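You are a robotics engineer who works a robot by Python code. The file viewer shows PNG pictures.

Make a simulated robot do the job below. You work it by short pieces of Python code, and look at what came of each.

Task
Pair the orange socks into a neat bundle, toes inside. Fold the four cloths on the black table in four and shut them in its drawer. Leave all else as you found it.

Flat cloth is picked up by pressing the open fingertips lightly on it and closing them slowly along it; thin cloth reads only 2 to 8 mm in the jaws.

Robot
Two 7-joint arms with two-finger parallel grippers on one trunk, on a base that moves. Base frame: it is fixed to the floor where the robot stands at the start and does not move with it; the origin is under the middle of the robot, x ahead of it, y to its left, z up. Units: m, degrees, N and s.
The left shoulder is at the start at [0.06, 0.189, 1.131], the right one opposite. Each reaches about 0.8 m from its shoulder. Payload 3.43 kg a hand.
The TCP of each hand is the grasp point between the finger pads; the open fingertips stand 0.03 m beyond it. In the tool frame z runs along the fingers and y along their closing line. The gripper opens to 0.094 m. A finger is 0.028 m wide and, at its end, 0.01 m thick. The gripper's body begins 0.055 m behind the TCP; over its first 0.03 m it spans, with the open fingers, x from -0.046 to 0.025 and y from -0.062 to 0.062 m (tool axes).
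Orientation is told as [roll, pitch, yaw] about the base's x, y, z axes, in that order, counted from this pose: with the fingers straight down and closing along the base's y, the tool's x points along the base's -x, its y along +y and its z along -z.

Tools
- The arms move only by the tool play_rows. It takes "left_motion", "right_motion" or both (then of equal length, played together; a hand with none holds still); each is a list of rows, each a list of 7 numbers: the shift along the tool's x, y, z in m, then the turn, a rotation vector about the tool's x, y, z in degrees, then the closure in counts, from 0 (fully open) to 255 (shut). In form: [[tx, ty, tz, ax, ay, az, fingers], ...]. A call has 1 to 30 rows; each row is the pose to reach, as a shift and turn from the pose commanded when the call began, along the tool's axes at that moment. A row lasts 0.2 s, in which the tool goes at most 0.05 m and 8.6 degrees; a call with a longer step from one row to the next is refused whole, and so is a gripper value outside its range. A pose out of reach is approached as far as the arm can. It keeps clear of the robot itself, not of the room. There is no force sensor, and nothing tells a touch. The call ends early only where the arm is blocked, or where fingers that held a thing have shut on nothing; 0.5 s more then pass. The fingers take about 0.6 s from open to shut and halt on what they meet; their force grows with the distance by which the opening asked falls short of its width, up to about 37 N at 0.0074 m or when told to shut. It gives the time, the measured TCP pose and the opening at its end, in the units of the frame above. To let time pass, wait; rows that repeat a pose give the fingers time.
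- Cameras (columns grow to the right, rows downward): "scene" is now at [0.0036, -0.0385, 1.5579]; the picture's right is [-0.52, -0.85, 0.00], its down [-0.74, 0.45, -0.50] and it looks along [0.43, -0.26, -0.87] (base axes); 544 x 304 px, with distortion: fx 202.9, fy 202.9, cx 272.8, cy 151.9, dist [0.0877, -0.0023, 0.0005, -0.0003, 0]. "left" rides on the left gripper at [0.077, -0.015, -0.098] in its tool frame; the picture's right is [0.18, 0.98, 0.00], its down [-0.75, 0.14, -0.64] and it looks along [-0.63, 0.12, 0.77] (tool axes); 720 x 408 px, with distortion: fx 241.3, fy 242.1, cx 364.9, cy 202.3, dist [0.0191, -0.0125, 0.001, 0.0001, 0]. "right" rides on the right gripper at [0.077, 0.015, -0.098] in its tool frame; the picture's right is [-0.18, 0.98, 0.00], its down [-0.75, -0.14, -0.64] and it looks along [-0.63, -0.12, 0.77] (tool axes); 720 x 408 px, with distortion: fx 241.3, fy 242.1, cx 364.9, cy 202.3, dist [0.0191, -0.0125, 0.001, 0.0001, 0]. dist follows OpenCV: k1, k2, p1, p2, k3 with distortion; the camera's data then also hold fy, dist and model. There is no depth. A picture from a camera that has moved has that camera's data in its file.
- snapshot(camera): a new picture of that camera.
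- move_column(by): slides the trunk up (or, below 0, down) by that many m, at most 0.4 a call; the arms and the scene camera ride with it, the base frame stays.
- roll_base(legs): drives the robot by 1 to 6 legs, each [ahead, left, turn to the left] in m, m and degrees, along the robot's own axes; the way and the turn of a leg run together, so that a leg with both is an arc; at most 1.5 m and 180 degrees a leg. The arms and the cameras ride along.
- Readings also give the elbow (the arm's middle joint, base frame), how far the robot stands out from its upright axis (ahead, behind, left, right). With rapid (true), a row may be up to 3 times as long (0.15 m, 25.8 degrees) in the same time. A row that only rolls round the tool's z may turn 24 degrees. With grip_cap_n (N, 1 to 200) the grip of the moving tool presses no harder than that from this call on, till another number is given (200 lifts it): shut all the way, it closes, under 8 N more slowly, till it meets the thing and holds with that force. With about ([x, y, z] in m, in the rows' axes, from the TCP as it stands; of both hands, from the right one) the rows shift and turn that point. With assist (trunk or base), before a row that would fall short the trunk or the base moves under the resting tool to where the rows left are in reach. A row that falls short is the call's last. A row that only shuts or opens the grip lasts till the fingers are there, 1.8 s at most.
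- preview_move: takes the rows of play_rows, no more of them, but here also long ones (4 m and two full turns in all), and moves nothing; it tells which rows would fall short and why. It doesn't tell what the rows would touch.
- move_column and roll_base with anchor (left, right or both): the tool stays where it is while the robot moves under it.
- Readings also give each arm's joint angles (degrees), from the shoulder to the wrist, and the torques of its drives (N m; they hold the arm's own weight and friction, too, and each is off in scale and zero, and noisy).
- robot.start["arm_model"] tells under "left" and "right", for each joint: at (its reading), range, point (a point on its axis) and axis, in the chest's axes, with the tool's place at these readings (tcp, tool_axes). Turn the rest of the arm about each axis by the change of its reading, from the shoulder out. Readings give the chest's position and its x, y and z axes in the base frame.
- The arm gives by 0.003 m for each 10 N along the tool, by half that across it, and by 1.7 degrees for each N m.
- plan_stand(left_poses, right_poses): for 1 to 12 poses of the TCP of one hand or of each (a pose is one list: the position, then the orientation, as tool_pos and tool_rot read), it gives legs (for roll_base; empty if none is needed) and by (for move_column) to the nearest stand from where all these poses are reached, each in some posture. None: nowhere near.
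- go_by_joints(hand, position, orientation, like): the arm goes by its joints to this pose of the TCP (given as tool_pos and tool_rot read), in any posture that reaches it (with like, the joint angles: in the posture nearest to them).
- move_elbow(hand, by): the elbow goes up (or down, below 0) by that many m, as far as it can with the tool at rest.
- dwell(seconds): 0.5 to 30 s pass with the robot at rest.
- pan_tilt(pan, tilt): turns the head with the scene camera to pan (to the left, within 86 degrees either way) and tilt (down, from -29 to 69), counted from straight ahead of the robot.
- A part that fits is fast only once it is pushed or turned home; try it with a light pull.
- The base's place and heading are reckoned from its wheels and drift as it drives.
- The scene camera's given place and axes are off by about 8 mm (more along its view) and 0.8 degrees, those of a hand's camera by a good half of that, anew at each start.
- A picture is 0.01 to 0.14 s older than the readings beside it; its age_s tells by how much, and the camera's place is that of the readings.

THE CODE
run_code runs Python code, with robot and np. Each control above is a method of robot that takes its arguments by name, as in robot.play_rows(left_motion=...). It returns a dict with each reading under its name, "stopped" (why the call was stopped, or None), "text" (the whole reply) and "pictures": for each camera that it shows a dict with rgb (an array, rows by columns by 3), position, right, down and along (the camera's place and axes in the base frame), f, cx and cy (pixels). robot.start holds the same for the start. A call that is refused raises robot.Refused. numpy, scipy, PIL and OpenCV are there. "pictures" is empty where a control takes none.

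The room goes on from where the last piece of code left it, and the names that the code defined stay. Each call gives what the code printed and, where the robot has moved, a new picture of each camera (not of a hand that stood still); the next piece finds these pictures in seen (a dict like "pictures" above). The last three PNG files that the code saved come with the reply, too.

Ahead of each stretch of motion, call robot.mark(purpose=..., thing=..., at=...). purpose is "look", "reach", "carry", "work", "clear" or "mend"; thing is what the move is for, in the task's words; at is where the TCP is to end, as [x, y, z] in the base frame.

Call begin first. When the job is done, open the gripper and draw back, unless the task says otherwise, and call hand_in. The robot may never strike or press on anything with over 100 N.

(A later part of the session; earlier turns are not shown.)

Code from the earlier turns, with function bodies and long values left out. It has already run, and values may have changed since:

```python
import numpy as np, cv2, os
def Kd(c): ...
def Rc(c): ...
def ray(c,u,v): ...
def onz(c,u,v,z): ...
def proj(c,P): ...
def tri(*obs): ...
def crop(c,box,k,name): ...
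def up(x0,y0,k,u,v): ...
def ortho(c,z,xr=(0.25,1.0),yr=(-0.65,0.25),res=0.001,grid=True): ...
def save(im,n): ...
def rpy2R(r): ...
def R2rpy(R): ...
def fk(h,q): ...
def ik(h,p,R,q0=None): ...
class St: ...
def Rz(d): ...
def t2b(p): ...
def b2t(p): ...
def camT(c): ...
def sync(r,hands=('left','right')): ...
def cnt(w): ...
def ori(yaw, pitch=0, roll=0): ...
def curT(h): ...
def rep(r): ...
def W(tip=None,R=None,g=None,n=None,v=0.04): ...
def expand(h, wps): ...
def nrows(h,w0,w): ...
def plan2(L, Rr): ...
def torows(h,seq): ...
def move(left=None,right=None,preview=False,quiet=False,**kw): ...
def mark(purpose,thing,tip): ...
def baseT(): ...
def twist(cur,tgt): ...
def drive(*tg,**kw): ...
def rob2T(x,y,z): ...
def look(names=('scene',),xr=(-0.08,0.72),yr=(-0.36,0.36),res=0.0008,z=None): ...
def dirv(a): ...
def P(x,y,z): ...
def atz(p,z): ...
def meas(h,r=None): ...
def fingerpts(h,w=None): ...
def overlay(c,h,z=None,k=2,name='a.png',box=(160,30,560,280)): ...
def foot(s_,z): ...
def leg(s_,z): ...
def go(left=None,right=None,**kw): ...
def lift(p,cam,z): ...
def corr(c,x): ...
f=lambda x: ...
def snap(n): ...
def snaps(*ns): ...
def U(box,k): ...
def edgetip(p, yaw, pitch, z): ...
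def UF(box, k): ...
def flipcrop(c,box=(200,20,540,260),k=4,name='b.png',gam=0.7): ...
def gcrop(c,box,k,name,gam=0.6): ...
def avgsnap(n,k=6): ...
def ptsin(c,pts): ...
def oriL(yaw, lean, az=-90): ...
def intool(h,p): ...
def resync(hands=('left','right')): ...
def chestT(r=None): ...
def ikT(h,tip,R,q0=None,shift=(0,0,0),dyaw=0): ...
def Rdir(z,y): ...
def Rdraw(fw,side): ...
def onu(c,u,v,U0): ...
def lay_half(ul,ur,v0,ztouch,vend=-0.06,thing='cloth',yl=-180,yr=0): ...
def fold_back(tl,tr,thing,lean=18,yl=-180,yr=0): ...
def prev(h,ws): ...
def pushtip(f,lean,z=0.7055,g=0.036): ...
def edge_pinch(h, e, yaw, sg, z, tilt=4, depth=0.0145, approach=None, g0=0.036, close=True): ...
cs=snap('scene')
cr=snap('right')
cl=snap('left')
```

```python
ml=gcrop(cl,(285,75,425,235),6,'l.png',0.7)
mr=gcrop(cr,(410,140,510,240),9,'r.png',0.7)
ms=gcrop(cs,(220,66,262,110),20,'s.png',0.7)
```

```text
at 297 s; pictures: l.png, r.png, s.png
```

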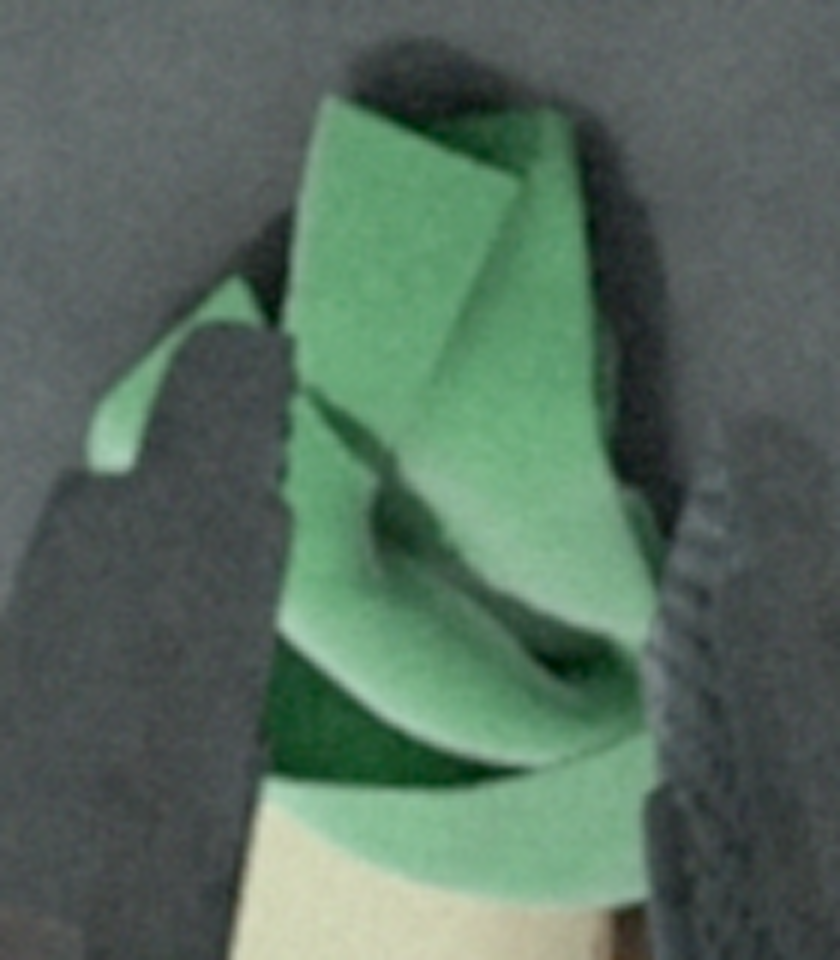

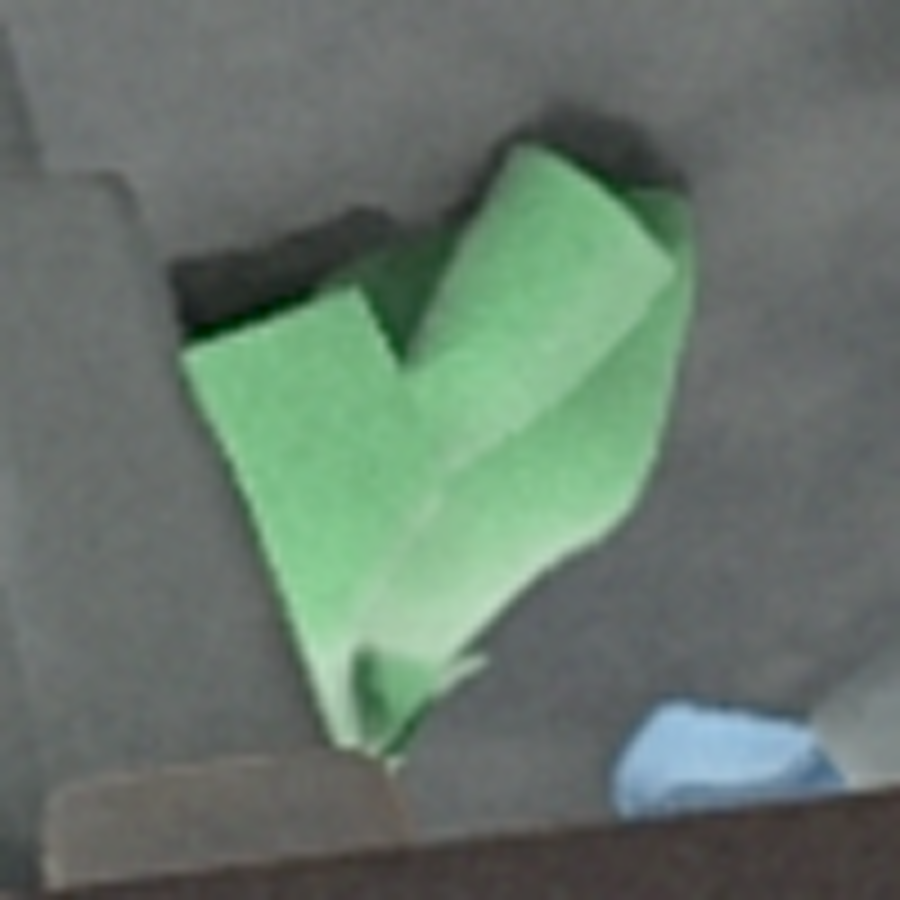

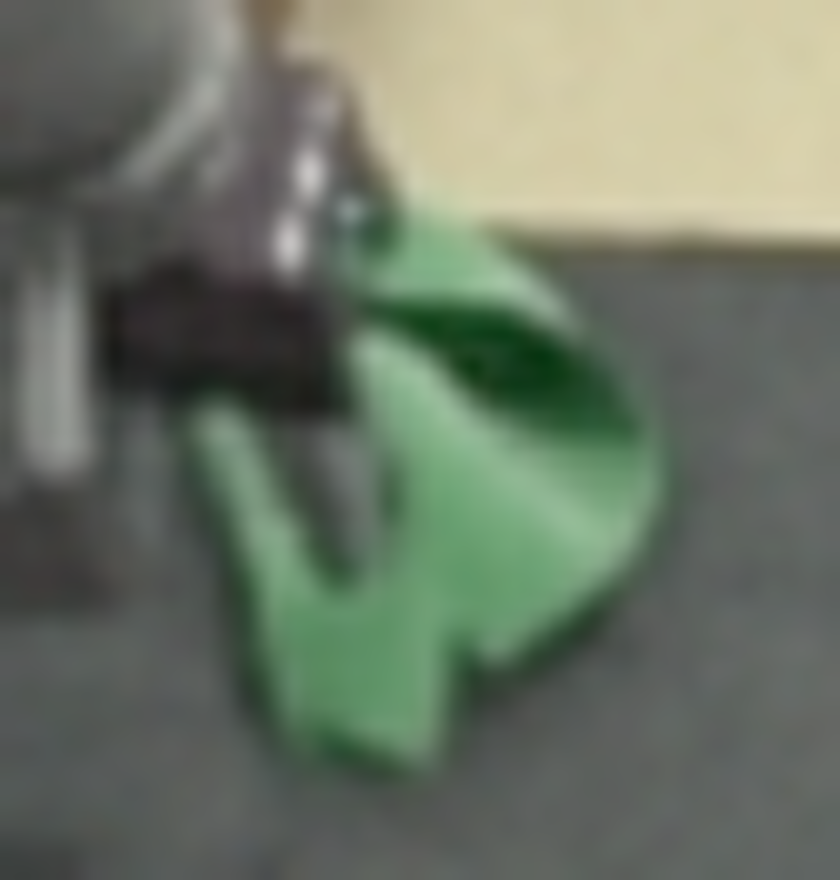

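```python
for n,a,b in (('A',(238,275),(358,287)),('B',(520,183),(675,268)),('ridge',(330,95),(525,145)),('low',(565,110),(686,196)),('cross',(400,452),(440,485)),('Aside',(90,430),(182,355))):
    print(n,tri((cl,*ml(*a)),(cr,*mr(*b))))
print('scene A',tri((cl,*ml(238,275)),(cs,*ms(495,672))),'ridge',tri((cl,*ml(330,95)),(cs,*ms(430,770))),'low',tri((cl,*ml(565,110)),(cs,*ms(295,760))))
print(cl['position'],cr['position'])
```

```text
A (array([ 0.25388826, -0.1651571 ,  0.82623982]), [0.0002, 0.0002])
B (array([ 0.3006955 , -0.149508  ,  0.82297396]), [0.0006, 0.0006])
ridge (array([ 0.27005511, -0.14132818,  0.81397893]), [0.001, 0.001])
low (array([ 0.30750013, -0.14694683,  0.80733954]), [0.0012, 0.0012])
cross (array([ 0.28123482, -0.18867485,  0.84083057]), [0.0007, 0.0007])
Aside (array([ 0.22820295, -0.18057151,  0.84008824]), [0.0052, 0.0052])
scene A (array([ 0.25325295, -0.16692802,  0.82423541]), [0.0004, 0.0004]) ridge (array([ 0.26970833, -0.13933634,  0.81843043]), [0.0019, 0.0019]) low (array([ 0.30472307, -0.14152109,  0.81858724]), [0.0035, 0.0035])
[ 0.30322108 -0.01428174  1.03225661] [0.05879223 0.01765568 1.0465    ]
at 297 s; pictures: none, as the robot has not moved
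```

```python
A=onz(cl,*ml(238,275),0.836); As=onz(cl,*ml(90,430),0.842); print(A,As,np.degrees(np.arctan2(*(As-A)[1::-1])))
yaw=-128; R=ori(yaw,30); al=dirv(yaw); inw=dirv(yaw+90)
t=edgetip(A+0.003*al+0.009*inw,yaw,30,0.826)
print(t, prev('left',[W(t-0.045*R[:,2],R,g=0.028),W(t)]))
mark('reach','green cloth',t)
r=go(left=[W(t-0.05*R[:,2],R,g=0.028,v=0.025)])
cl2=snap('left')
overlay(cl2,'left',None,4,'l.png',box=(250,40,490,240))
```

```text
[ 0.25625642 -0.15783034  0.836     ] [ 0.22750428 -0.18579061  0.842     ] -135.79996892477394
[ 0.25510339 -0.17392457  0.832     ] every row is in reach
left tip [ 0.2702 -0.1541  0.8752] rpyT [   0.2  -29.9 -128.1] open 0.0274 err [-0.4  0.1 -0.1] 0.2 q [3.1, 65.0, 18.0, 44.5, 35.3, 33.8, -67.0]
right tip [ 0.0992 -0.0811  0.9402] rpyT [ -0.1 -14.1 -60.3] open 0.0363 err [-0.8 -1.   0.2] 0.4 q [-14.8, 58.9, 0.4, 66.1, 5.6, 40.9, -19.3]
t 299.4 chest z 1.1657
at 299 s; pictures: scene, left, l.png
```

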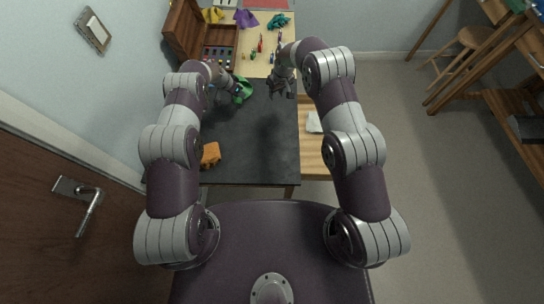

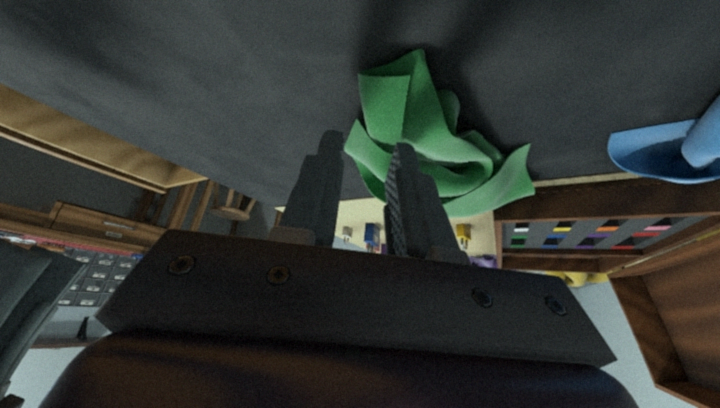

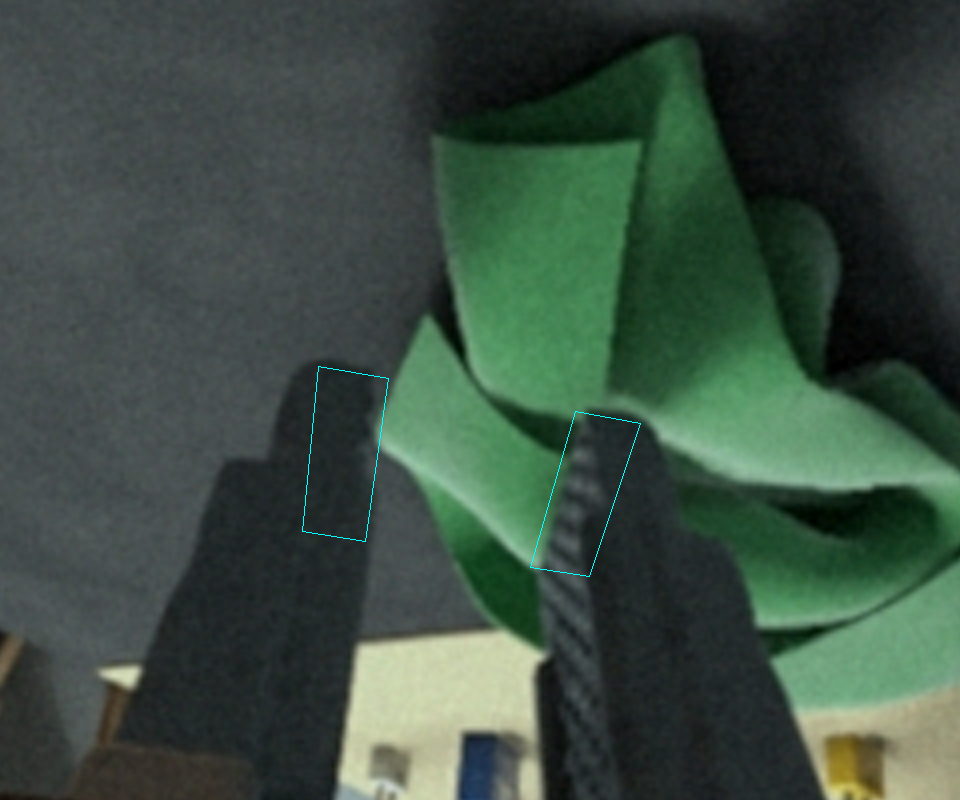

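```python
m4=U((250,40,490,240),4)
for n,a,b in (('A',(238,275),(428,315)),('B',(520,183),(642,142)),('ridge',(330,95),(436,135)),('low',(565,110),(683,36)),('cross',(400,452),(605,400)),('Aside',(90,440),(378,440))):
    print(n,tri((cl,*ml(*a)),(cl2,*m4(*b))))
def ghost(c,tip,R,g,k=4,name='l.png',box=(250,40,490,240),gam=0.7):
    im=(255*(c['rgb']/255.)**gam).astype(np.uint8)
    im=cv2.resize(im,None,fx=k,fy=k,interpolation=cv2.INTER_CUBIC)
    for s in (-1,1):
        f=np.array([tip+a*R[:,0]+s*b*R[:,1] for a,b in ((-0.014,g/2),(0.014,g/2),(0.014,g/2+0.01),(-0.014,g/2+0.01))])
        cv2.polylines(im,[((proj(c,f)+0.5)*k).astype(np.int32)],True,(255,0,255),1)
    save(im[box[1]*k:box[3]*k,box[0]*k:box[2]*k],name)
ghost(cl2,t,R,0.028)
```

```text
A (array([ 0.25658294, -0.15775004,  0.8367675 ]), [0.0004, 0.0004])
B (array([ 0.30094058, -0.14312518,  0.83199691]), [0.0002, 0.0002])
ridge (array([ 0.27256024, -0.13181953,  0.82896128]), [0.0003, 0.0003])
low (array([ 0.30761046, -0.13967833,  0.81820546]), [0.0005, 0.0005])
cross (array([ 0.28084628, -0.18545476,  0.84390785]), [0.0012, 0.0012])
Aside (array([ 0.22372957, -0.19323369,  0.83465509]), [0.0013, 0.0013])
at 299 s; pictures: l.png
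```

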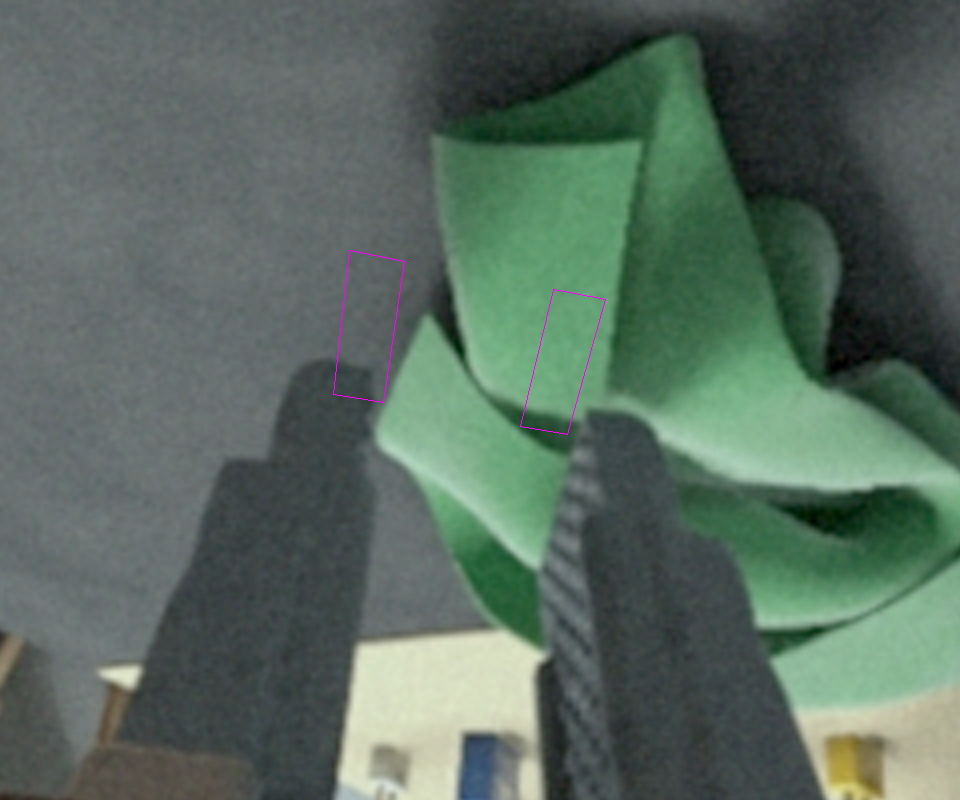

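```python
A=P(0.2566,-0.1578,0.837); yaw=-130; al=dirv(-133); inw=dirv(-43)
for pitch in (20,24,28):
    R=ori(yaw,pitch,5)
    t=edgetip(A+0.008*al+0.0075*inw,yaw,pitch,0.8225)
    print(pitch,t,prev('left',[W(t-0.02*R[:,2],R,g=0.024),W(t)]), R[:,1].round(2))
ghost(cl2,t,R,0.024)
```

```text
20 [ 0.24938089 -0.17740397  0.82660424] every row is in reach [ 0.78 -0.62  0.08]
24 [ 0.24958258 -0.17716361  0.82738084] every row is in reach [ 0.79 -0.61  0.08]
28 [ 0.24981859 -0.17688234  0.82813366] every row is in reach [ 0.79 -0.61  0.08]
at 299 s; pictures: scene, l.png
```

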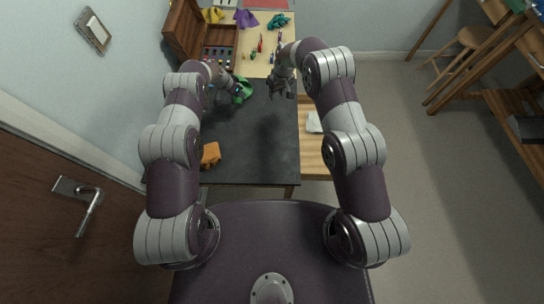

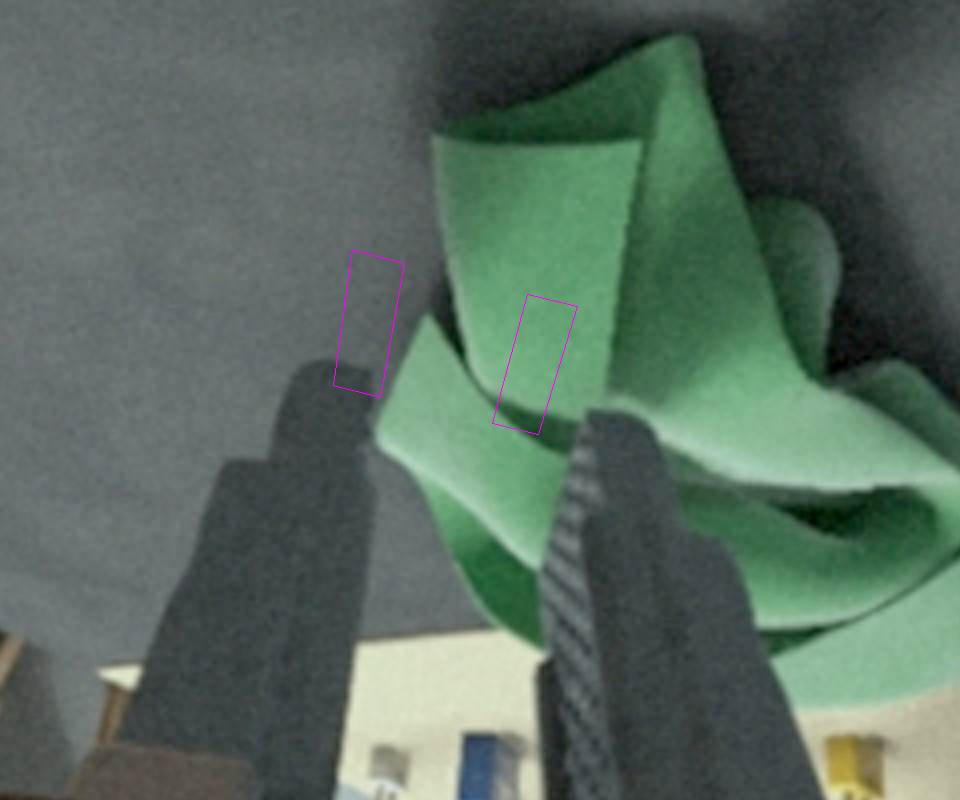

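```python
pitch=22; R=ori(yaw,pitch,5)
t=edgetip(A+0.005*al+0.0075*inw,yaw,pitch,0.8225)
r=go(left=[W(t-0.022*R[:,2],R,g=0.024,v=0.02),W(t,v=0.012)])
cl3=snap('left'); ml=gcrop(cl3,(250,40,490,240),4,'l0.png',0.7)
r=go(left=[W(t+0.006*inw,g=0.012,n=3),W(t+0.011*inw,g=0,n=2)])
cl4=snap('left'); ml=gcrop(cl4,(250,40,490,240),4,'l.png',0.7)
```

```text
left tip [ 0.2516 -0.1756  0.8315] rpyT [   5.5  -21.8 -130.4] open 0.0244 err [-0.1 -0.4  4.5] 0.5 q [-2.1, 89.1, 0.1, 26.6, 12.5, 44.0, -44.1]
right tip [ 0.099  -0.0798  0.9408] rpyT [ -0.1 -14.1 -60.3] open 0.0363 err [-1.   0.3  0.8] 0.4 q [-14.8, 59.1, 0.4, 66.0, 5.6, 40.9, -19.3]
t 300.6 chest z 1.1659
left tip [ 0.258  -0.183   0.8324] rpyT [   5.4  -22.  -130.2] open 0.002 err [-1.7 -0.3  5.4] 0.4 q [-1.4, 99.7, -9.0, 17.3, 11.5, 51.7, -42.6]
right tip [ 0.0988 -0.0803  0.9405] rpyT [ -0.1 -14.1 -60.3] open 0.0363 err [-1.1 -0.2  0.5] 0.4 q [-14.8, 59.0, 0.3, 65.9, 5.6, 41.2, -19.2]
t 302.0 chest z 1.1636
at 302 s; pictures: scene, left, l0.png, l.png
```

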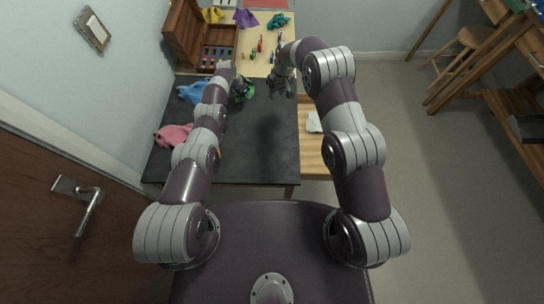

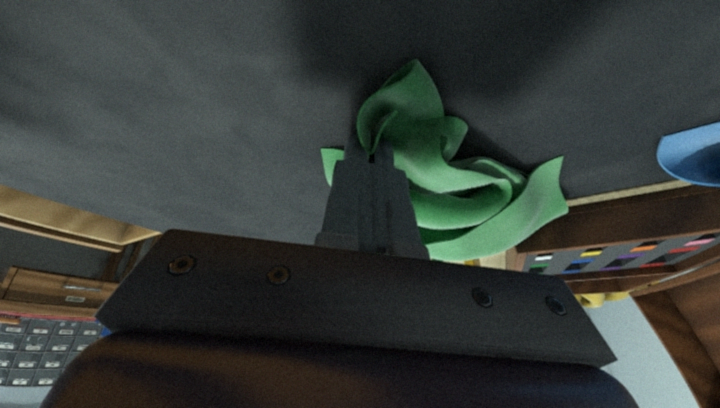

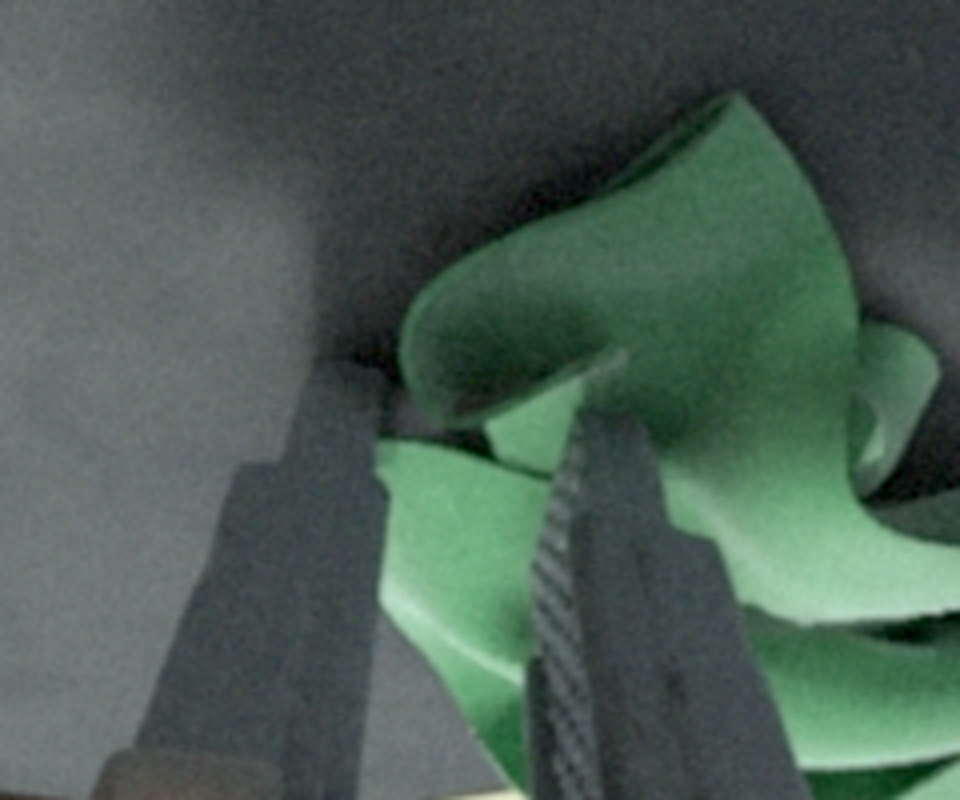

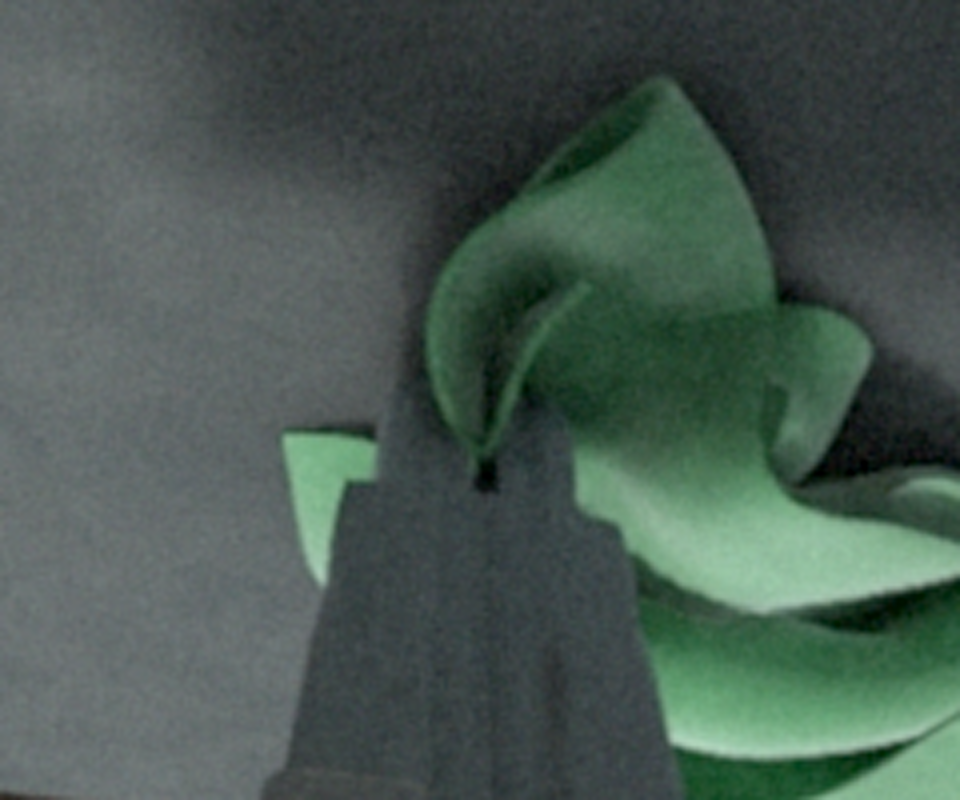

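```python
mark('work','green cloth',P(0.26,0.04,1.19))
r=go(left=[W(P(0.26,-0.165,0.90),ori(-128,22),v=0.025),W(P(0.26,-0.08,1.05),oriL(-125,24,-95),v=0.04),W(P(0.25,0.03,1.19),oriL(-120,28,-95),v=0.04)],
     right=[W(P(0.07,-0.05,0.94),ori(-50,20)),W(P(0.04,0.0,0.94),ori(-35,30)),W(P(0.03,0.06,0.94),ori(-20,42))])
robot.dwell(seconds=0.8)
cs=snap('scene'); cr=snap('right'); cl=snap('left')
ms=gcrop(cs,(190,50,300,160),8,'s.png',0.7)
save(cr['rgb'][::-1,::-1].copy(),'r.png')
```

```text
left tip [0.2481 0.0311 1.1903] rpyT [  12.9  -24.9 -123.3] open 0.0018 err [-2.   1.   0.3] 0.5 q [-9.5, 7.1, 3.5, 102.8, -4.0, 38.8, -17.8]
right tip [0.0296 0.0596 0.9403] rpyT [ -0.3 -42.2 -20.4] open 0.0363 err [-0.4 -0.   0.2] 0.7 q [8.3, 31.9, 27.9, 97.8, 76.8, 42.5, -146.9]
t 306.0 chest z 1.1674
at 307 s; pictures: scene, right, left, s.png, r.png
```

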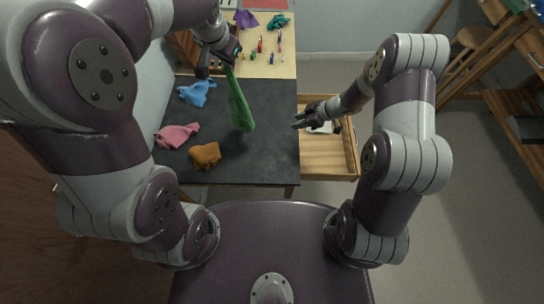

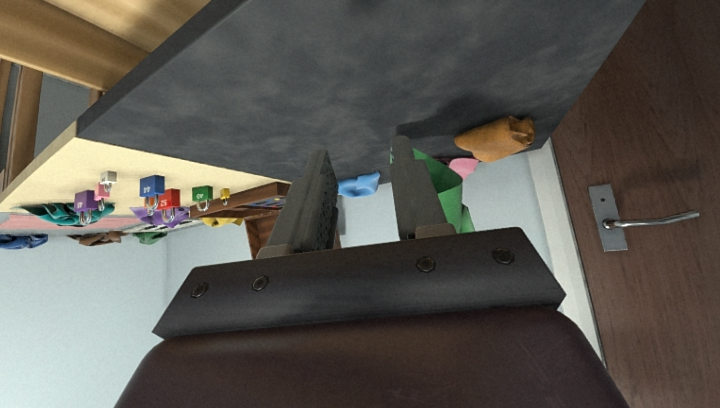

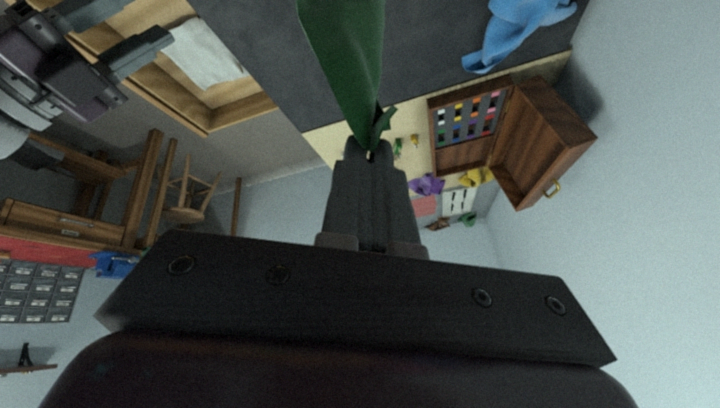

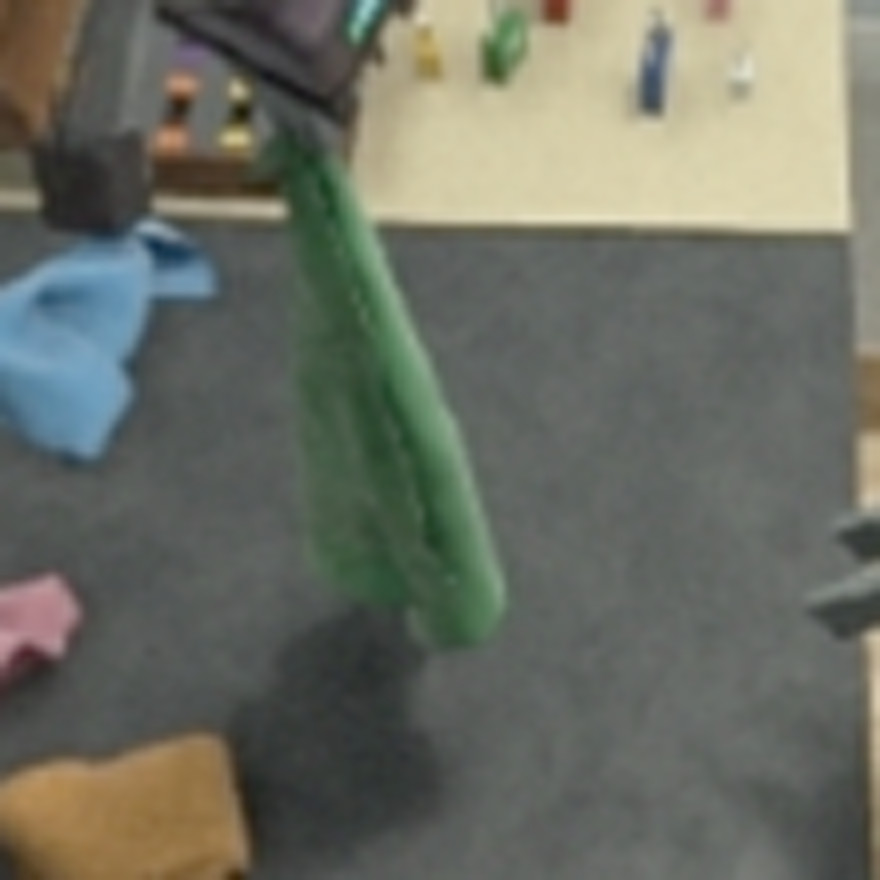

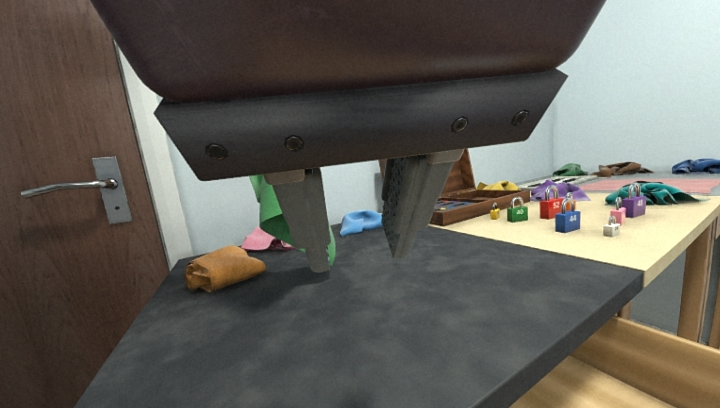

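```python
mark('reach','green cloth',P(0.14,0.11,0.95))
r=go(right=[W(P(0.14,0.11,0.95),ori(-36,56),g=0.06,v=0.035)])
cs=snap('scene'); cr=snap('right')
ms=gcrop(cs,(215,95,270,145),18,'s.png',0.7)
mr=flipcrop(cr,(270,60,450,260),5,'r.png')
```

```text
left tip [0.2484 0.0307 1.19  ] rpyT [  12.9  -24.9 -123.3] open 0.0018 err [-1.7  0.7  0. ] 0.5 q [-9.5, 9.3, -0.6, 104.9, -4.0, 38.6, -17.9]
right tip [0.1401 0.1094 0.9503] rpyT [  0.  -56.3 -36.3] open 0.0602 err [ 0.1 -0.4  0.1] 0.4 q [-9.8, 5.7, 66.6, 96.6, 129.3, 48.8, -169.8]
t 308.5 chest z 1.1667
at 309 s; pictures: scene, right, s.png, r.png
```

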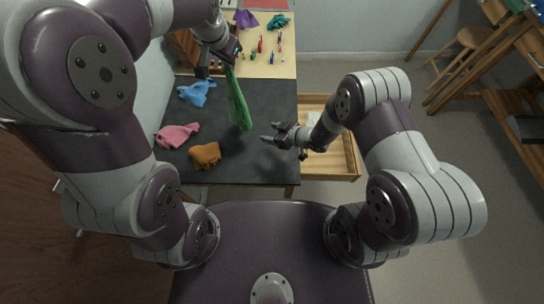

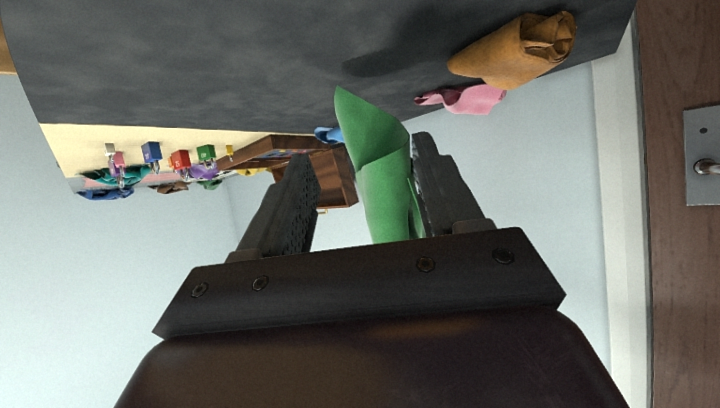

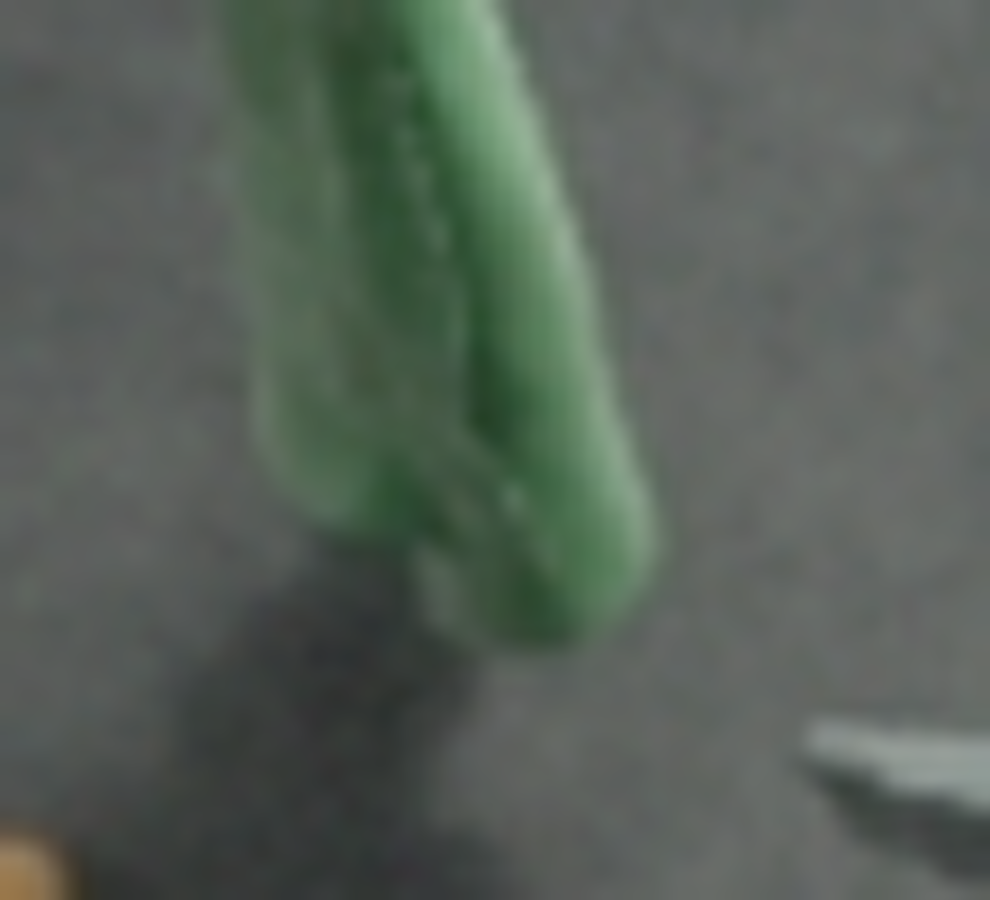

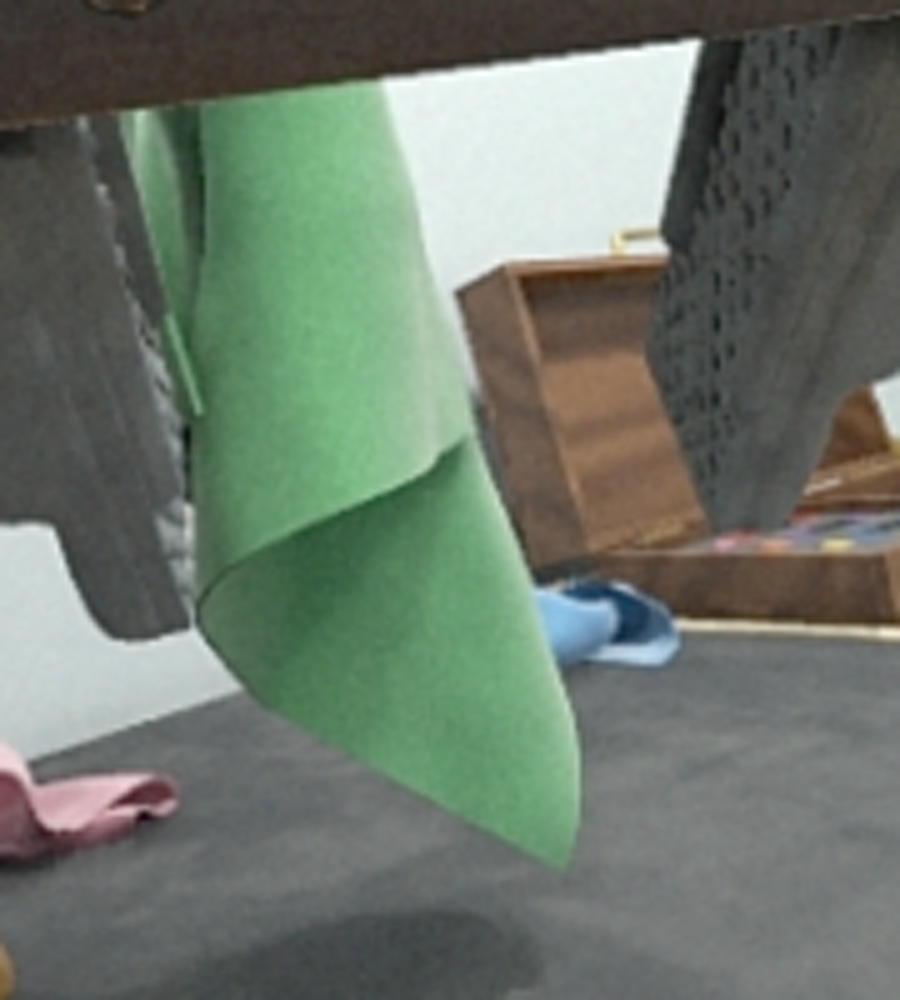

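```python
print('near sliver',tri((cr,*mr(200,412)),(cs,*ms(512,495))),tri((cr,*mr(200,412)),(cs,*ms(550,570))))
print('bottom',ray(cr,*mr(567,868)))
for nm,px in (('sliver',(200,412)),('wrap',(468,432)),('bottom',(567,868)),('leftfold',(197,610))):
    d=ray(cr,*mr(*px)); d=d[1] if isinstance(d,tuple) else d
    print(nm)
    for s in (0.18,0.2,0.22,0.24,0.26,0.28):
        q=cr['position']+s*d/np.linalg.norm(d); print('  ',s,q.round(3),np.linalg.norm(q-P(0.248,0.031,1.19)).round(3),((proj(cs,q[None])[0]-[215,95]+0.5)*18).round())
cl=snap('left'); gcrop(cl,(270,0,430,170),6,'l.png',0.5)
```

```text
near sliver (array([0.23190382, 0.07737783, 0.9655214 ]), [0.0039, 0.0039]) (array([0.2212135 , 0.08941902, 0.96278368]), [0.0012, 0.0012])
bottom (array([0.0273956 , 0.20863092, 0.958     ]), array([ 0.65641742, -0.66773771, -0.35105914]))
sliver
   0.18 [0.18  0.114 0.962] 0.252 [743. 660.]
   0.2 [0.197 0.103 0.963] 0.244 [664. 618.]
   0.22 [0.214 0.092 0.963] 0.237 [585. 576.]
   0.24 [0.231 0.082 0.964] 0.233 [508. 534.]
   0.26 [0.248 0.071 0.964] 0.229 [431. 493.]
   0.28 [0.265 0.061 0.965] 0.228 [354. 452.]
wrap
   0.18 [0.157 0.083 0.953] 0.259 [857. 565.]
   0.2 [0.171 0.069 0.953] 0.252 [793. 514.]
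   0.22 [0.185 0.056 0.952] 0.247 [729. 464.]
   0.24 [0.2   0.042 0.952] 0.243 [666. 415.]
   0.26 [0.214 0.028 0.951] 0.241 [603. 366.]
   0.28 [0.228 0.014 0.951] 0.241 [542. 318.]
bottom
   0.18 [0.146 0.088 0.895] 0.318 [915. 728.]
   0.2 [0.159 0.075 0.888] 0.318 [860. 696.]
   0.22 [0.172 0.062 0.881] 0.32 [807. 666.]
   0.24 [0.185 0.048 0.874] 0.323 [754. 635.]
   0.26 [0.198 0.035 0.867] 0.327 [704. 606.]
   0.28 [0.211 0.022 0.86 ] 0.332 [654. 577.]
leftfold
   0.18 [0.181 0.118 0.935] 0.278 [747. 747.]
   0.2 [0.198 0.108 0.932] 0.274 [671. 714.]
   0.22 [0.215 0.098 0.93 ] 0.271 [596. 683.]
   0.24 [0.232 0.088 0.927] 0.27 [522. 651.]
   0.26 [0.249 0.078 0.924] 0.27 [449. 621.]
   0.28 [0.266 0.067 0.922] 0.271 [378. 590.]
at 311 s; pictures: l.png
```

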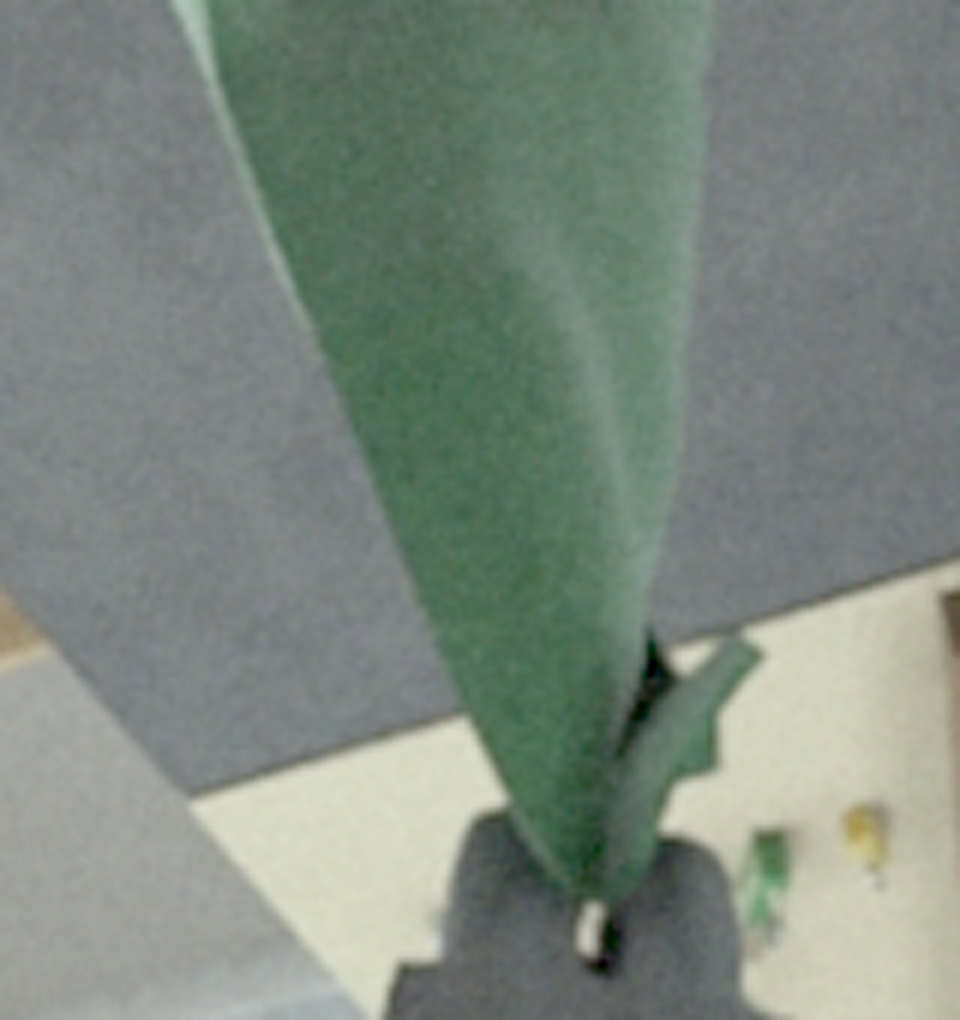

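```python
cr0=cr; mr0=mr
r=go(right=[W(P(0.185,0.135,0.968),ori(-50,52),g=0.04,v=0.025)])
cs=snap('scene'); cr=snap('right')
mr=flipcrop(cr,(270,40,450,260),5,'r.png')
ms=gcrop(cs,(215,95,280,155),16,'s.png',0.7)
```

```text
3 rows; right hand would fall short: row 3 (row 3: joint 2, 5, 7 at its end (1 is at the shoulder); short by 0.003 m and 1.0 degrees; another posture of the arm reaches the last pose; with assist the robot looks for a place from which the rows are in reach)
Traceback (most recent call last):
  File "code122", line 2, in <module>
    r=go(right=[W(P(0.185,0.135,0.968),ori(-50,52),g=0.04,v=0.025)])
  File "code22", line 12, in go
    print(N,'rows;',pr['text'][:900]); raise RuntimeError('preview failed, nothing moved')
                                       ^^^^^^^^^^^^^^^^^^^^^^^^^^^^^^^^^^^^^^^^^^^^^^^^^^^
RuntimeError: preview failed, nothing moved
at 311 s; pictures: scene
```

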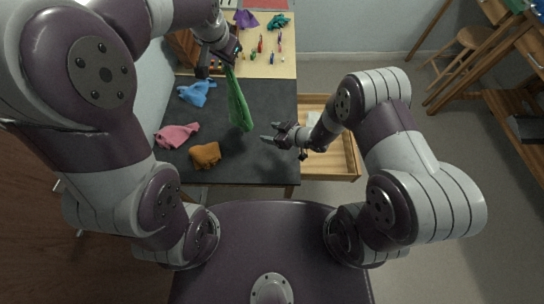

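```python
print([ (j['range']) for j in robot.start['arm_model']['right']['joints']] if 'joints' in robot.start['arm_model']['right'] else robot.start['arm_model']['right'].keys())
r=go(left=[W(P(0.22,-0.045,1.19),oriL(-120,28,-95),v=0.02)],right=[W(P(0.135,0.085,0.965),ori(-48,52),g=0.05,v=0.02)])
robot.dwell(seconds=0.6)
cs=snap('scene'); cr=snap('right')
mr=flipcrop(cr,(270,40,450,260),5,'r.png')
ms=gcrop(cs,(220,80,280,140),16,'s.png',0.7)
```

```text
dict_keys(['at', 'range', 'point', 'axis', 'slides', 'tcp', 'tool_axes'])
left tip [ 0.2179 -0.0436  1.1901] rpyT [  12.9  -24.9 -123.3] open 0.0018 err [-2.1  1.4  0.1] 0.5 q [-11.8, 24.7, -3.6, 86.6, -5.2, 44.6, -15.2]
right tip [0.1357 0.0847 0.9656] rpyT [  0.2 -52.1 -48.4] open 0.0503 err [ 0.7 -0.3  0.5] 0.3 q [-15.9, -4.1, 72.2, 92.5, 142.7, 35.6, -165.2]
t 312.1 chest z 1.1684
at 313 s; pictures: scene, right, left, r.png, s.png
```

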